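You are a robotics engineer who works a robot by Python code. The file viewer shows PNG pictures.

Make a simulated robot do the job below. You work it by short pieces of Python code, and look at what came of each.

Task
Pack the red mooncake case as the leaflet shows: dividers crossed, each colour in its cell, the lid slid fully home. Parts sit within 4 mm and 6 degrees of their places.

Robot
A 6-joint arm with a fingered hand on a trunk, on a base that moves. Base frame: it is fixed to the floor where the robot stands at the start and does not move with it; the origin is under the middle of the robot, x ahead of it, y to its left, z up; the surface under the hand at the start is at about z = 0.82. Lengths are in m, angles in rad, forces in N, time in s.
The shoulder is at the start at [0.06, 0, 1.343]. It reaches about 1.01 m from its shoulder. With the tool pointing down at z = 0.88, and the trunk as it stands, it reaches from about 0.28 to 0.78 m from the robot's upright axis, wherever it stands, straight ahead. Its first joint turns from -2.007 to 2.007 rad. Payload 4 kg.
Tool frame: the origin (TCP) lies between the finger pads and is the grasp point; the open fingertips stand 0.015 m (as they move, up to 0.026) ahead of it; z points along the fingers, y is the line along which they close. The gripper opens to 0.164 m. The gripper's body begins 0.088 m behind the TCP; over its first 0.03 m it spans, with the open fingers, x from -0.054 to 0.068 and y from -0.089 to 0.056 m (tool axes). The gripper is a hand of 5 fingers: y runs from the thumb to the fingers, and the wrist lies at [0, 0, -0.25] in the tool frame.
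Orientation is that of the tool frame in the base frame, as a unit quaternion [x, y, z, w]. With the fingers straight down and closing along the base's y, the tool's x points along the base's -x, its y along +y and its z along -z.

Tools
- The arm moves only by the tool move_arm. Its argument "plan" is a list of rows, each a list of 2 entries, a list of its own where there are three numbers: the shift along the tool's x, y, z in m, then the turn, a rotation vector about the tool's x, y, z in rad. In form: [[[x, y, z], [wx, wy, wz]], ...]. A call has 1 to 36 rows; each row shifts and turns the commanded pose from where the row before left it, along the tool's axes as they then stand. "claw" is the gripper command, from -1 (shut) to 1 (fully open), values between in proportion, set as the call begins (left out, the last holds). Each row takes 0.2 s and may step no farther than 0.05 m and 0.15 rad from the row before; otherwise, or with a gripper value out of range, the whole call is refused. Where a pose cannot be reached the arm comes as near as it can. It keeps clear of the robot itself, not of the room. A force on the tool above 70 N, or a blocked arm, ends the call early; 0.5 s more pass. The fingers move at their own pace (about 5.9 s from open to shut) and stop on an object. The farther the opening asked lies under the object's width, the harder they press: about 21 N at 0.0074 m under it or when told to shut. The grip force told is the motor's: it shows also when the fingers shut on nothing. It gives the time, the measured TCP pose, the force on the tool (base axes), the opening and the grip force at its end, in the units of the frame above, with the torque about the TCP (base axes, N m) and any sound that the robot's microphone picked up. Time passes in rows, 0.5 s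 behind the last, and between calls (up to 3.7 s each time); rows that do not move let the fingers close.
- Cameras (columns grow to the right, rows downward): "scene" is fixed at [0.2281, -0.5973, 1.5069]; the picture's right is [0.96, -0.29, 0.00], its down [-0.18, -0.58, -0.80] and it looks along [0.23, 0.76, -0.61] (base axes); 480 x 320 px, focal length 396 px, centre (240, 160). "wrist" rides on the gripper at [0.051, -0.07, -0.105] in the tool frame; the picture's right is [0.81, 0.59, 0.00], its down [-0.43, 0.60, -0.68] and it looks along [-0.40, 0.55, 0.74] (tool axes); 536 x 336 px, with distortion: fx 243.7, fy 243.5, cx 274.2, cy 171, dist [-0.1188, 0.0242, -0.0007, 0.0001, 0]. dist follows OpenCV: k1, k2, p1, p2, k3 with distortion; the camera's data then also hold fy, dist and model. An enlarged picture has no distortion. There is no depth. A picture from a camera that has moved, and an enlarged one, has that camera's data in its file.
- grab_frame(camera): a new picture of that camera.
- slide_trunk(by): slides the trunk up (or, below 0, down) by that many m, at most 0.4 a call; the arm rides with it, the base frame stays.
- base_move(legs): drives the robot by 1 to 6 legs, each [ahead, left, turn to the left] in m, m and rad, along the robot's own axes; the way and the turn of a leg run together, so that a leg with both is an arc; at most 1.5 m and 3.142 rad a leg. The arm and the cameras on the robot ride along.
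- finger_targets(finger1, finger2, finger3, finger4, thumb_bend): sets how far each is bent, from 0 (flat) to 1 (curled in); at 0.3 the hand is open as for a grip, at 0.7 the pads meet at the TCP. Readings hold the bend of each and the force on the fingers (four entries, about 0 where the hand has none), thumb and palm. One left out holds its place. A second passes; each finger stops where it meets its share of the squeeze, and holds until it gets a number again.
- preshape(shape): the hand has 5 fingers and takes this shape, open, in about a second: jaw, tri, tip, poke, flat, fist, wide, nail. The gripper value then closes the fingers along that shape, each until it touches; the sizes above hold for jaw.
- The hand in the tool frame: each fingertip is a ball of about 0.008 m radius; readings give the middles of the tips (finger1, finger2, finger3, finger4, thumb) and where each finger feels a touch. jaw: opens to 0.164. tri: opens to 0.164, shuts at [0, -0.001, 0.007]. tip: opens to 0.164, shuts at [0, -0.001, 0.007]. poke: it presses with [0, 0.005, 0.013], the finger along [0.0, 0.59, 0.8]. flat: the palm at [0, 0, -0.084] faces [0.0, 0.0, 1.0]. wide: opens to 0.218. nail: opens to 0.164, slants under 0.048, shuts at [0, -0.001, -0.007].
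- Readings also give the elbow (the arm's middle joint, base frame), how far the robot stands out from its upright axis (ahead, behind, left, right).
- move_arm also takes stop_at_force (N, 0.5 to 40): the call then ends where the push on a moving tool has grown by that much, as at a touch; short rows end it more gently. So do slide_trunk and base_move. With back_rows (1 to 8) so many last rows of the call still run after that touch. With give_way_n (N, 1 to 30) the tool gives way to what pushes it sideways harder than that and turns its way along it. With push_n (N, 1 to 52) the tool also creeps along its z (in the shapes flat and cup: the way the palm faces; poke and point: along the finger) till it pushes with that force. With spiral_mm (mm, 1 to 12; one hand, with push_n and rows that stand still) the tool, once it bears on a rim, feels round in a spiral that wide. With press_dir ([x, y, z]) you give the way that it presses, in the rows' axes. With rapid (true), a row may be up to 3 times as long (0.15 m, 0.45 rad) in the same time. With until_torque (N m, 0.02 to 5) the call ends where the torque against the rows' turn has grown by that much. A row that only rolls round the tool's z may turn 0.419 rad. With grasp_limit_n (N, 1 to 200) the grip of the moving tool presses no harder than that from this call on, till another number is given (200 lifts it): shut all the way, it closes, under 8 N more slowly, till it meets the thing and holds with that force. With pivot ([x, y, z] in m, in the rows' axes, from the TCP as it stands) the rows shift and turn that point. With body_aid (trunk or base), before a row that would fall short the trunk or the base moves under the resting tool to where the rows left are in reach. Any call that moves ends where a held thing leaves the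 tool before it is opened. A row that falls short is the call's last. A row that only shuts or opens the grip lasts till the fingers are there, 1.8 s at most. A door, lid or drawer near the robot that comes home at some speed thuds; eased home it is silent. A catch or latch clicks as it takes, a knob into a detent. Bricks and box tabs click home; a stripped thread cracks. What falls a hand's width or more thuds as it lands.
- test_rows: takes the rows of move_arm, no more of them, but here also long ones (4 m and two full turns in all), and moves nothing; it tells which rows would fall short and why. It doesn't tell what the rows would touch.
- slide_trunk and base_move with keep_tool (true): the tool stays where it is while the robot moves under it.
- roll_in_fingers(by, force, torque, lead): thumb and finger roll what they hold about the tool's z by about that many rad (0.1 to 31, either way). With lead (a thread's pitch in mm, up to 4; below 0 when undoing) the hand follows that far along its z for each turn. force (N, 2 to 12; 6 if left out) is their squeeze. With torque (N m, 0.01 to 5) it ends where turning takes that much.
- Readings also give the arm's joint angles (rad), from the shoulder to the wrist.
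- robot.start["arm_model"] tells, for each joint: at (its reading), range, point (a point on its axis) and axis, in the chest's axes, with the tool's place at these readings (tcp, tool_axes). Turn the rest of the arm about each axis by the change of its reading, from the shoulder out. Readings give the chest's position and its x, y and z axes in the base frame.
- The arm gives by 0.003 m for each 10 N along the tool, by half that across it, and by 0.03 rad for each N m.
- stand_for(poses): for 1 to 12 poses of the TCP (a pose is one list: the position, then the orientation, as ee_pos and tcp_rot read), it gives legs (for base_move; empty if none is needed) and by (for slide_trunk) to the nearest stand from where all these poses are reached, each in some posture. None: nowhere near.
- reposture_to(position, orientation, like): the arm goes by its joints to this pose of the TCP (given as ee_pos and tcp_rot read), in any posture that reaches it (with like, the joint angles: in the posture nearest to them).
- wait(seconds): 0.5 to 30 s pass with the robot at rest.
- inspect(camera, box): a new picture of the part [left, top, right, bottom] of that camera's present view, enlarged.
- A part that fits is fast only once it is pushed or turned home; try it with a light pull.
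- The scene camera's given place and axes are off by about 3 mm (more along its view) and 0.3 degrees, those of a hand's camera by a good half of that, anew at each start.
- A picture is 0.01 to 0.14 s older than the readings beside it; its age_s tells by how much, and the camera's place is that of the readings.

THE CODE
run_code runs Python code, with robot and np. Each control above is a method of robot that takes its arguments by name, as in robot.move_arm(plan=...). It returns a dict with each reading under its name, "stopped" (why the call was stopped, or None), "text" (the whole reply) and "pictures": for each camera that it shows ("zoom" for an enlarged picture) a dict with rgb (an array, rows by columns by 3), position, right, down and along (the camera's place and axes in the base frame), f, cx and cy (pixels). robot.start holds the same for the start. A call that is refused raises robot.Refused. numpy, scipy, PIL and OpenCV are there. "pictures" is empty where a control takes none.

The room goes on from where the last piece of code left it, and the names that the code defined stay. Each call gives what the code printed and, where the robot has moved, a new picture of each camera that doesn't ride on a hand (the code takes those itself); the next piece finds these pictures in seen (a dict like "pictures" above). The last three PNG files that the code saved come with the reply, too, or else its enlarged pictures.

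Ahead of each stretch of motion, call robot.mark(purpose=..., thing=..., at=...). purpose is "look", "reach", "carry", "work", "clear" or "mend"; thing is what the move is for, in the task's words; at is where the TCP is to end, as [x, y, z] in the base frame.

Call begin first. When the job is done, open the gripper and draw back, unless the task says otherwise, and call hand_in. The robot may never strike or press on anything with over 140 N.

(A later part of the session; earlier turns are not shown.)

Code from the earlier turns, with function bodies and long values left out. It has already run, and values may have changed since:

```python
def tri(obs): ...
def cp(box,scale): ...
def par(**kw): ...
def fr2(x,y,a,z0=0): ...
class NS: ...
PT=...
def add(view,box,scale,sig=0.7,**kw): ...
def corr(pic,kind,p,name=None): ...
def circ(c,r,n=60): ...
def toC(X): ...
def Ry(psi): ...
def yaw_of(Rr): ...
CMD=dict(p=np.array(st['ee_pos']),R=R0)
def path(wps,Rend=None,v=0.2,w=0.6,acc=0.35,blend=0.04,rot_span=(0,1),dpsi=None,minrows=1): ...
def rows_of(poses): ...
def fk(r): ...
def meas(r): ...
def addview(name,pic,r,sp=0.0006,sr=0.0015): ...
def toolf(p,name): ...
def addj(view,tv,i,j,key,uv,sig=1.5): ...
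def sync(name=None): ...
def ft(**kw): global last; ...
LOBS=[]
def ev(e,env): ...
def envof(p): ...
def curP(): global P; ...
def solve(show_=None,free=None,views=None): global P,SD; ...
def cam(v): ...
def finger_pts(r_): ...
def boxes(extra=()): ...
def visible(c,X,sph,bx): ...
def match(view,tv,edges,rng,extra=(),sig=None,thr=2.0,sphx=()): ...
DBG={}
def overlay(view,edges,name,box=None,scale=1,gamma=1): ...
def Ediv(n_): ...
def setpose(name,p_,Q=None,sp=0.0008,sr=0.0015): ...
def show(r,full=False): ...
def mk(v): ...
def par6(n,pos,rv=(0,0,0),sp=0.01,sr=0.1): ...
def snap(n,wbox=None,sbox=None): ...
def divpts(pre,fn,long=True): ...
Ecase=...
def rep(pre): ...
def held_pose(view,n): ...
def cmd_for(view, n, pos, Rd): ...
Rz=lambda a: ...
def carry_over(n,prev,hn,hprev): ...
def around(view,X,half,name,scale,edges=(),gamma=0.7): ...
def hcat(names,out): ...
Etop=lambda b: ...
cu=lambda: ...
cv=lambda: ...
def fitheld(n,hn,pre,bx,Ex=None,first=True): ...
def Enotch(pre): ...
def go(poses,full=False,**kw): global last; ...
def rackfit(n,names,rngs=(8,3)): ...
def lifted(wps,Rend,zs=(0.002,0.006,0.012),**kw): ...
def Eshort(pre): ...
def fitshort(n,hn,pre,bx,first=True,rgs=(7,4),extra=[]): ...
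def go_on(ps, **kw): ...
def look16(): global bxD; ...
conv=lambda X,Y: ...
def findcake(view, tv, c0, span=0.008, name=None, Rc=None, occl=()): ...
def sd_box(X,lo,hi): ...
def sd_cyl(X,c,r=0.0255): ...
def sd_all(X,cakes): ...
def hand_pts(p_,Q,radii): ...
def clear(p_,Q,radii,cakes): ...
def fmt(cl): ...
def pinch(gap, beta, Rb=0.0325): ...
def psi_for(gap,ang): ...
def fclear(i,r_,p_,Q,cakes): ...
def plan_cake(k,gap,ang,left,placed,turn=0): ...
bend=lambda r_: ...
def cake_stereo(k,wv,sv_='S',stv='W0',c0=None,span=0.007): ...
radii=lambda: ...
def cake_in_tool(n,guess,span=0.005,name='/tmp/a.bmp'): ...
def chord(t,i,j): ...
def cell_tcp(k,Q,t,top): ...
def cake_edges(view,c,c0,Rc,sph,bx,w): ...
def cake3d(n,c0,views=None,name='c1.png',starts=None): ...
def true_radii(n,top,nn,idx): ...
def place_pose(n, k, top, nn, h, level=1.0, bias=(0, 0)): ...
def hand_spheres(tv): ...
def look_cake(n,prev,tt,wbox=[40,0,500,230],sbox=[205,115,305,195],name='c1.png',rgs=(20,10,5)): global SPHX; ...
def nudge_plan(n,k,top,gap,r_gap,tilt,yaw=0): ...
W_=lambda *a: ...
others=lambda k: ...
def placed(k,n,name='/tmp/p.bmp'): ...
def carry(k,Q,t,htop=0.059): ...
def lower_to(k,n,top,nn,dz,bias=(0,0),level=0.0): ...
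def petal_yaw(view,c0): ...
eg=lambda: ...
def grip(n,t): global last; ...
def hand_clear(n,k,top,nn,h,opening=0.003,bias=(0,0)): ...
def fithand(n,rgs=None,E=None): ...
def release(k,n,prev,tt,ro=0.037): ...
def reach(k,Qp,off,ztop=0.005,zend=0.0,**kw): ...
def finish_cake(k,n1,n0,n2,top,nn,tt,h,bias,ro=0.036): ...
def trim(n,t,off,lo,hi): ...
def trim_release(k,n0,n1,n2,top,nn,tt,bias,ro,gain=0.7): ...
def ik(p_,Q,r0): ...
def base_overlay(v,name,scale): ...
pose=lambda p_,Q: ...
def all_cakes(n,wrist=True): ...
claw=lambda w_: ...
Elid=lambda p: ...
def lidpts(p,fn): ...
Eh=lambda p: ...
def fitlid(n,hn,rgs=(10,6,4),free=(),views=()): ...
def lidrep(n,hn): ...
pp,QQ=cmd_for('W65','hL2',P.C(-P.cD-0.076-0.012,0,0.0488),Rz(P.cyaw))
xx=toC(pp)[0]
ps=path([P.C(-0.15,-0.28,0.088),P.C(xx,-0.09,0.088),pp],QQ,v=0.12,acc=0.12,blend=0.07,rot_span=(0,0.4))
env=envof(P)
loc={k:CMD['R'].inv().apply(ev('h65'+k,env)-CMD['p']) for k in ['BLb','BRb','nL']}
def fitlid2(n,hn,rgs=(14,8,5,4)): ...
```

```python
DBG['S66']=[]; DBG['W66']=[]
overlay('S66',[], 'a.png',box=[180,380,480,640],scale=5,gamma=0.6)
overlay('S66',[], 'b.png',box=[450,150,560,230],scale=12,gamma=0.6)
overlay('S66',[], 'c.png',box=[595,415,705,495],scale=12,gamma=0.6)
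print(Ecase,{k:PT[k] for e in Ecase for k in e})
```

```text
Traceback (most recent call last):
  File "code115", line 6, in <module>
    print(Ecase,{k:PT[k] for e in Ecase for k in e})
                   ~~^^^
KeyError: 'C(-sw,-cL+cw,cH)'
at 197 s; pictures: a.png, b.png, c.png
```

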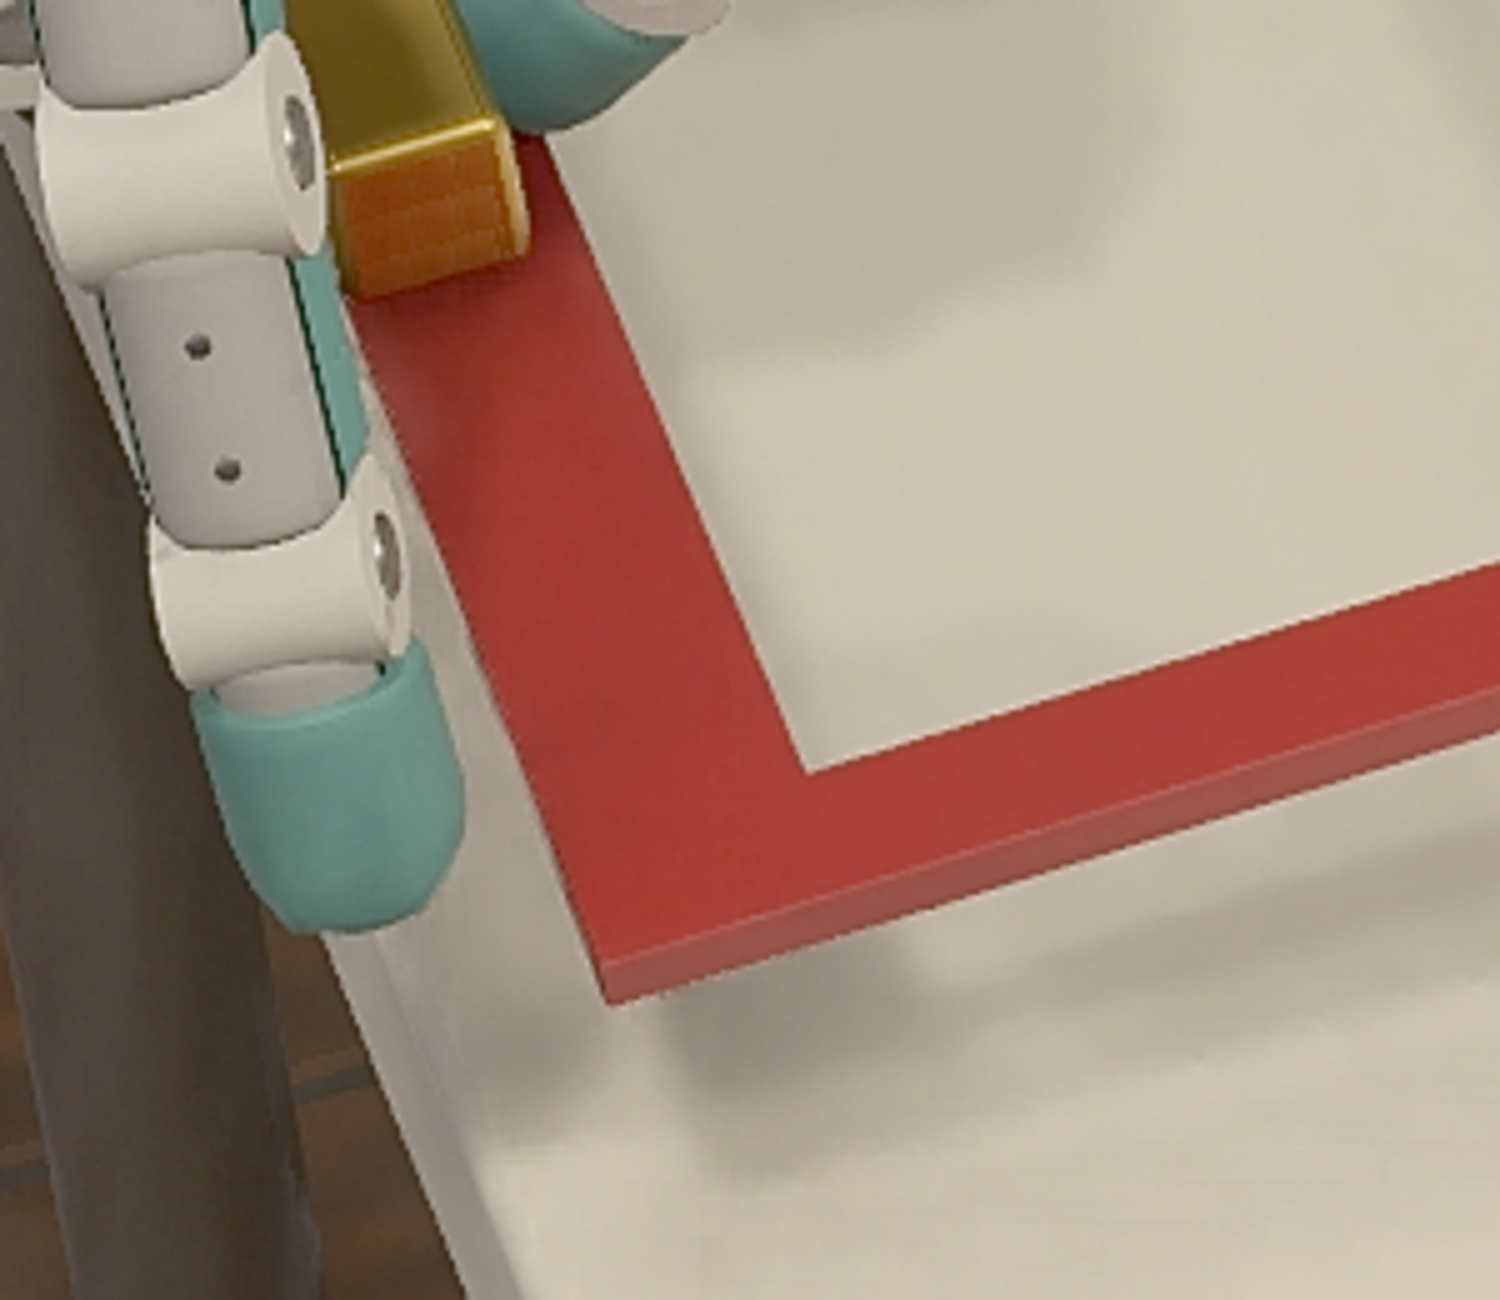

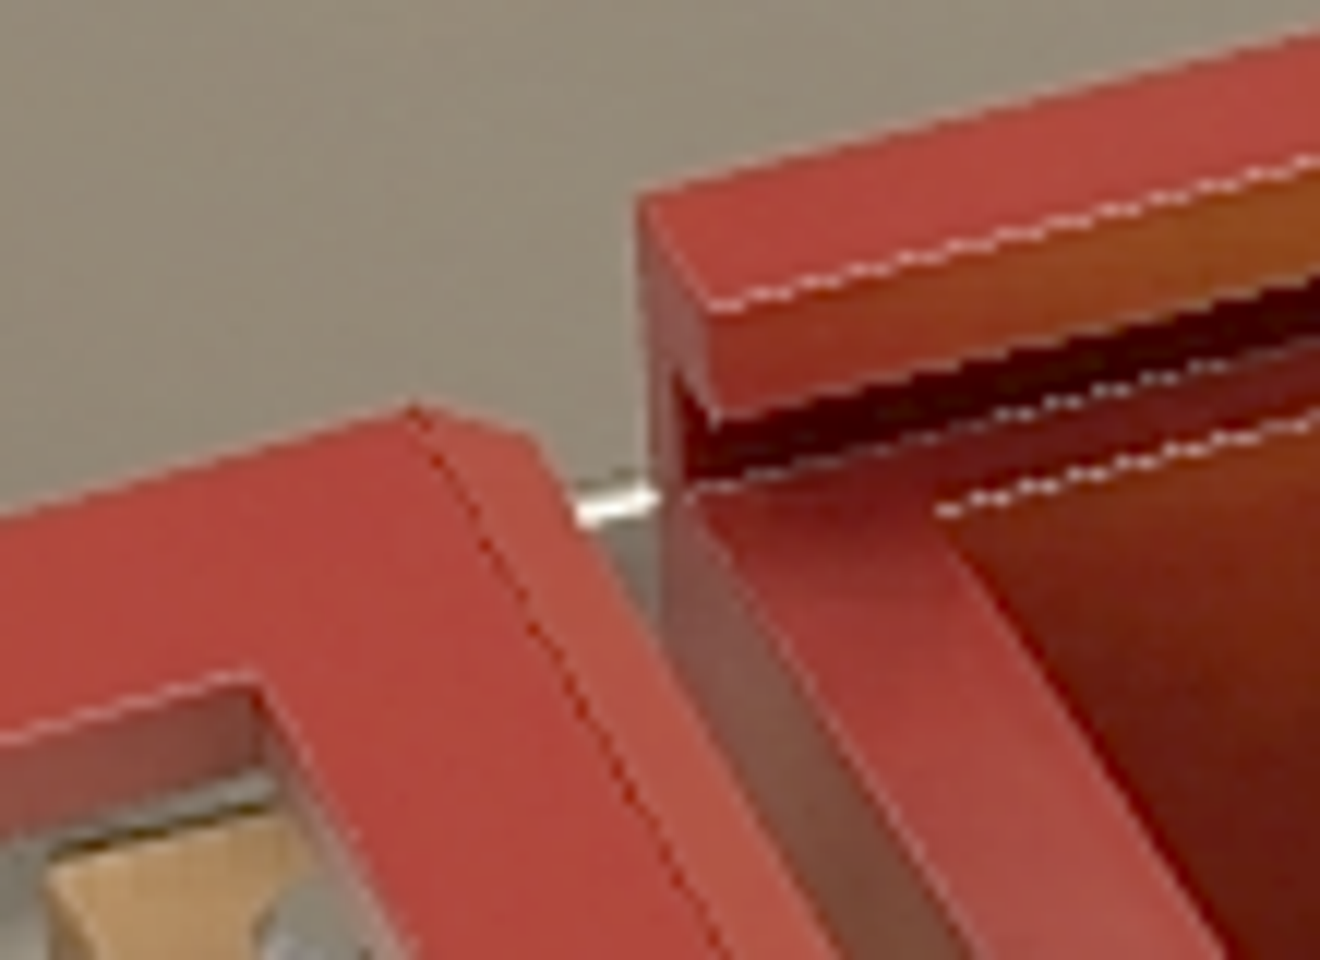

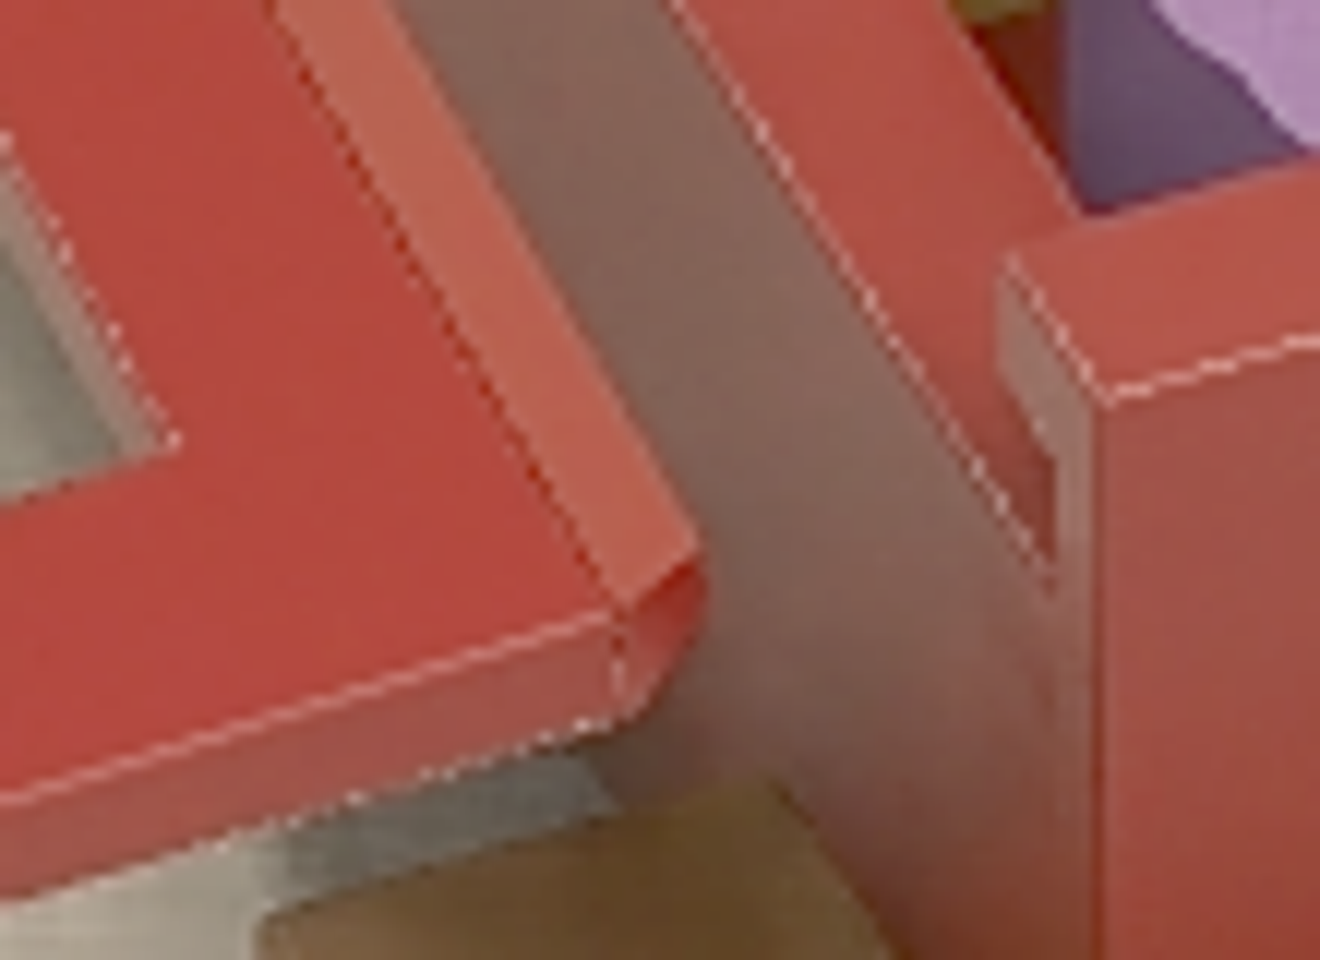

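```python
LOBS[:]=[o for o in LOBS if not(o[0] in('W66','S66') and o[1].startswith('h66'))]
add('S66',[180,380,480,640],5,sig=0.5,h66FR=(603,964),h66FRb=(610,1005),h66wFR=(808,774))
add('S66',[450,150,560,230],12,sig=0.5,h66BL=(412,403),h66wBL=(255,678),h66nL=(532,436))
add('S66',[595,415,705,495],12,sig=0.5,h66BR=(618,612),h66BRb=(620,722),h66wBR=(182,447),h66nR=(703,545))
def addline(view,box,scale,a,b,q0,q1,ts=(0.3,0.8),sig=1.5):
    f=cp(box,scale); A=np.array(f(*q0)); B=np.array(f(*q1)); d=(B-A)/np.linalg.norm(B-A); n_=np.array([-d[1],d[0]])
    for t in ts: LOBS.append((view,a,b,t,n_,n_@A,sig))
bw=[1100,1100,2500,2000]
addline('W66',bw,1.3,'h66wFR','h66wBR',(111,468),(597,726)); addline('W66',bw,1.3,'h66FR','h66BR',(100,552),(590,796))
solve(['hL3_','W66_'],free=['hL3_','W66_'],views=['W66','S66']); lidrep('66','hL3')
fitlid2('66','hL3',rgs=(6,4))
overlay('W66',Elid('h66')+Ecase,'a.png',box=[1100,700,2600,2000],scale=1.2,gamma=0.7); overlay('S66',Elid('h66')+Ecase, 'b.png',box=[150,80,1050,650],scale=2,gamma=0.7)
def hitx(view,uv,x):
    c=cam(view); d=np.array(c['along'])+np.array(c['right'])*(uv[0]-c['cx'])/c['f']+np.array(c['down'])*(uv[1]-c['cy'])/c['f']
    o=np.array(toC(c['position'])); e=np.array(toC(c['position']+d))-o; return np.round((o+e*(x-o[0])/e[0])*1000,1)
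f1=cp([450,150,560,230],12); f2=cp([595,415,705,495],12)
for nm,uv in [('L outer top',f1(638,197)),('L inner top',f1(708,308)),('L lip bottom',f1(718,425)),('L groove top',f1(672,362)),('L groove bot',f1(684,492)),('R outer top',f2(1100,400)),('R inner top',f2(1000,258)),('R lip bot',f2(1000,378)),('R gr top',f2(1056,462)),('R gr bot',f2(1056,592))]:
    print(nm,hitx('S66',uv,-P.cD))
```

```text
W66_x=2.2(1.1) W66_y=1.1(0.7) W66_z=-1.5(0.8) W66_rx=1.0(1.6) W66_ry=3.9(1.6) W66_rz=0.6(1.4) hL3_x=-2.8(0.7) hL3_y=55.3(1.1) hL3_z=18.5(0.6) hL3_rx=101.6(2.2) hL3_ry=7.9(2.1) hL3_rz=9.0(1.6)
rms 1.38 0.87 16 [] []
lid rot in case frame (mrad) [ 17.1 -44.  -23. ]
nL [-85.4  98.6  53.2] nR [ -90.  -105.5   49.6] BL [-89.4 102.6  54.1] BR [ -94.2 -109.4   50.4] BLb [-89.1 102.7  49.4] BRb [ -93.9 -109.4   45.6] FL [-233.1  106.    47.8] FR [-237.9 -106.1   44.1] 
W66_x=2.6(0.3) W66_y=0.7(0.6) W66_z=-1.9(0.7) W66_rx=0.6(1.4) W66_ry=3.6(1.6) W66_rz=0.8(1.3) hL3_x=-2.3(0.5) hL3_y=54.9(0.3) hL3_z=18.2(0.4) hL3_rx=99.6(2.1) hL3_ry=5.8(1.7) hL3_rz=10.0(1.4)
rms 1.5 0.77 38 [] []
lid rot in case frame (mrad) [ 14.7 -46.2 -23.9]
nL [-85.3  98.4  53. ] nR [ -90.1 -105.7   49.9] BL [-89.3 102.5  53.9] BR [ -94.3 -109.6   50.7] BLb [-89.1 102.5  49.2] BRb [ -94.1 -109.5   45.9] FL [-233.   106.    47.3] FR [-238.  -106.1   44. ] 
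L outer top [-76.5 112.4  54.2]
L inner top [-76.5 104.3  54. ]
L lip bottom [-76.5 104.   48.6]
L groove top [-76.5 109.4  48.2]
L groove bot [-76.5 109.   42.2]
R outer top [ -76.5 -108.7   53.2]
R inner top [ -76.5 -100.    52.7]
R lip bot [-76.5 -99.8  47.2]
R gr top [ -76.5 -104.7   47.3]
R gr bot [ -76.5 -104.5   41.3]
at 197 s; pictures: a.png, b.png
```

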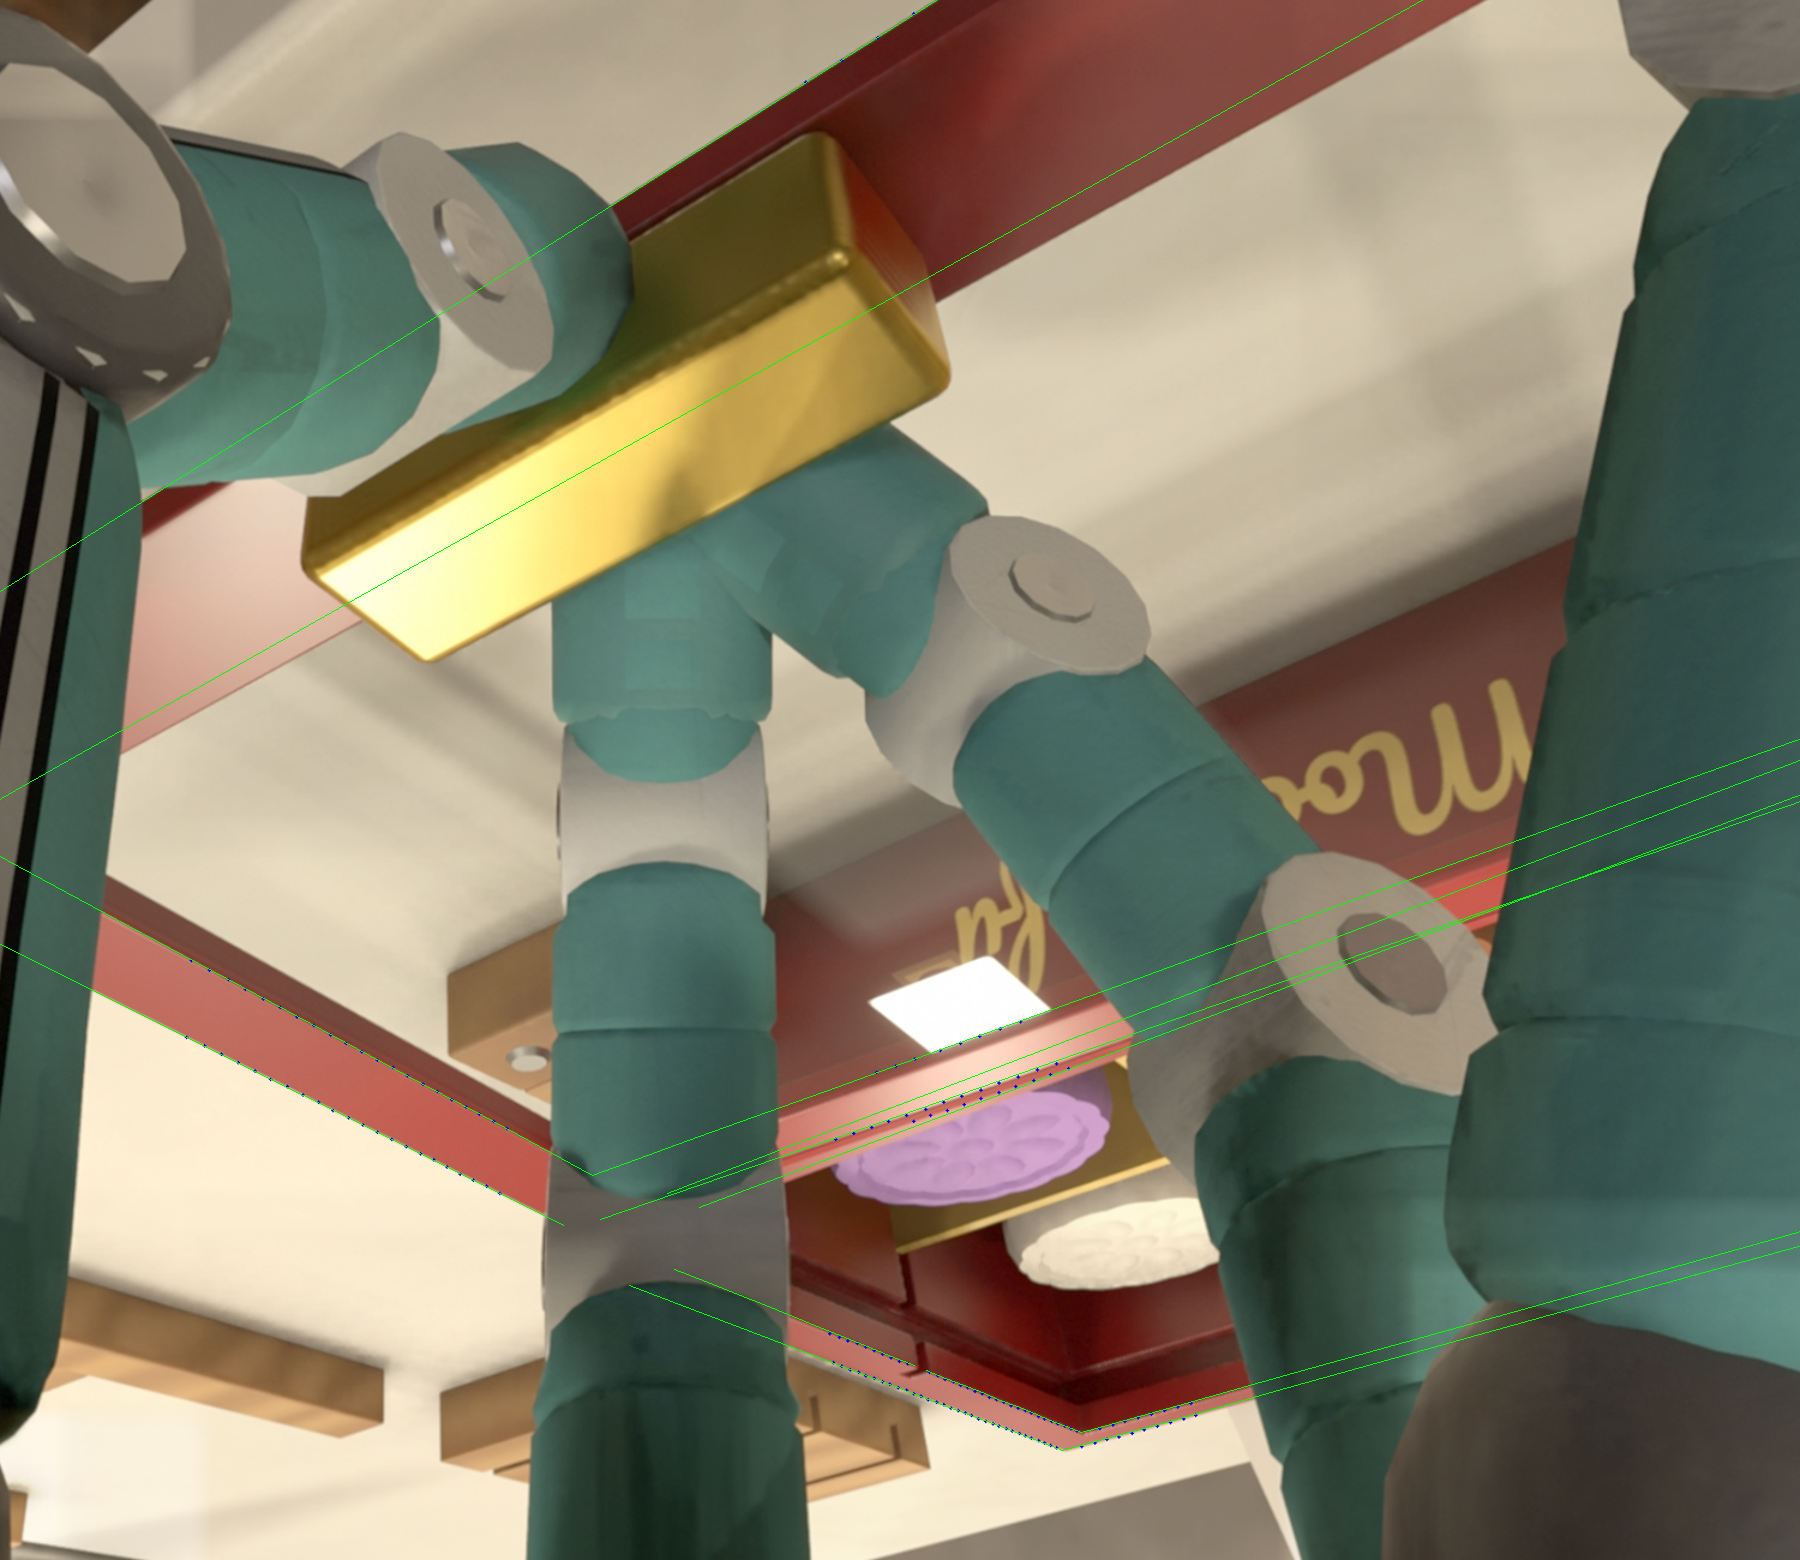

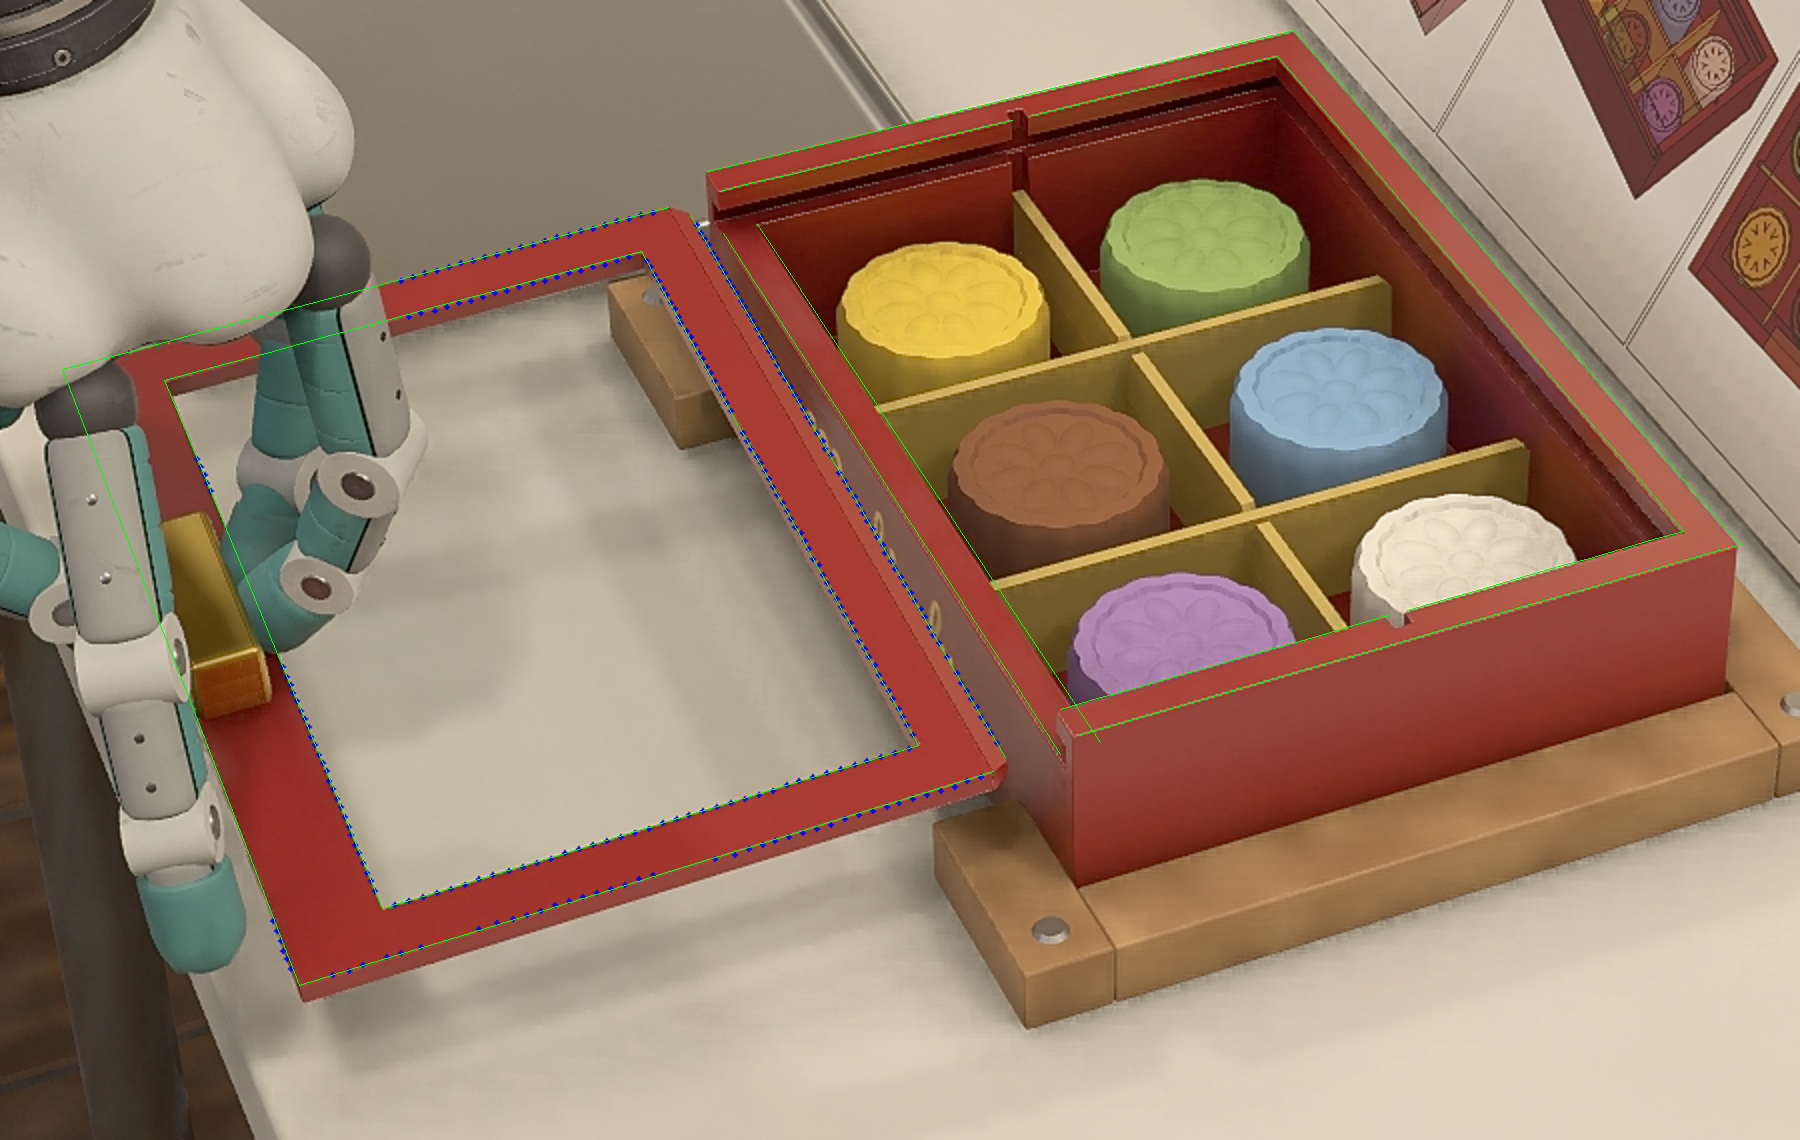

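```python
DBG['S66']=[]; DBG['W66']=[]
overlay('W66',[],'a.png',box=[1720,1480,2100,1740],scale=5,gamma=0.9)
overlay('W66',[],'b.png',box=[2230,1360,2410,1520],scale=8,gamma=0.9)
overlay('W66',[],'c.png',box=[1150,250,2600,1400],scale=1.3,gamma=0.55)
```

```text
at 197 s; pictures: a.png, b.png, c.png
```

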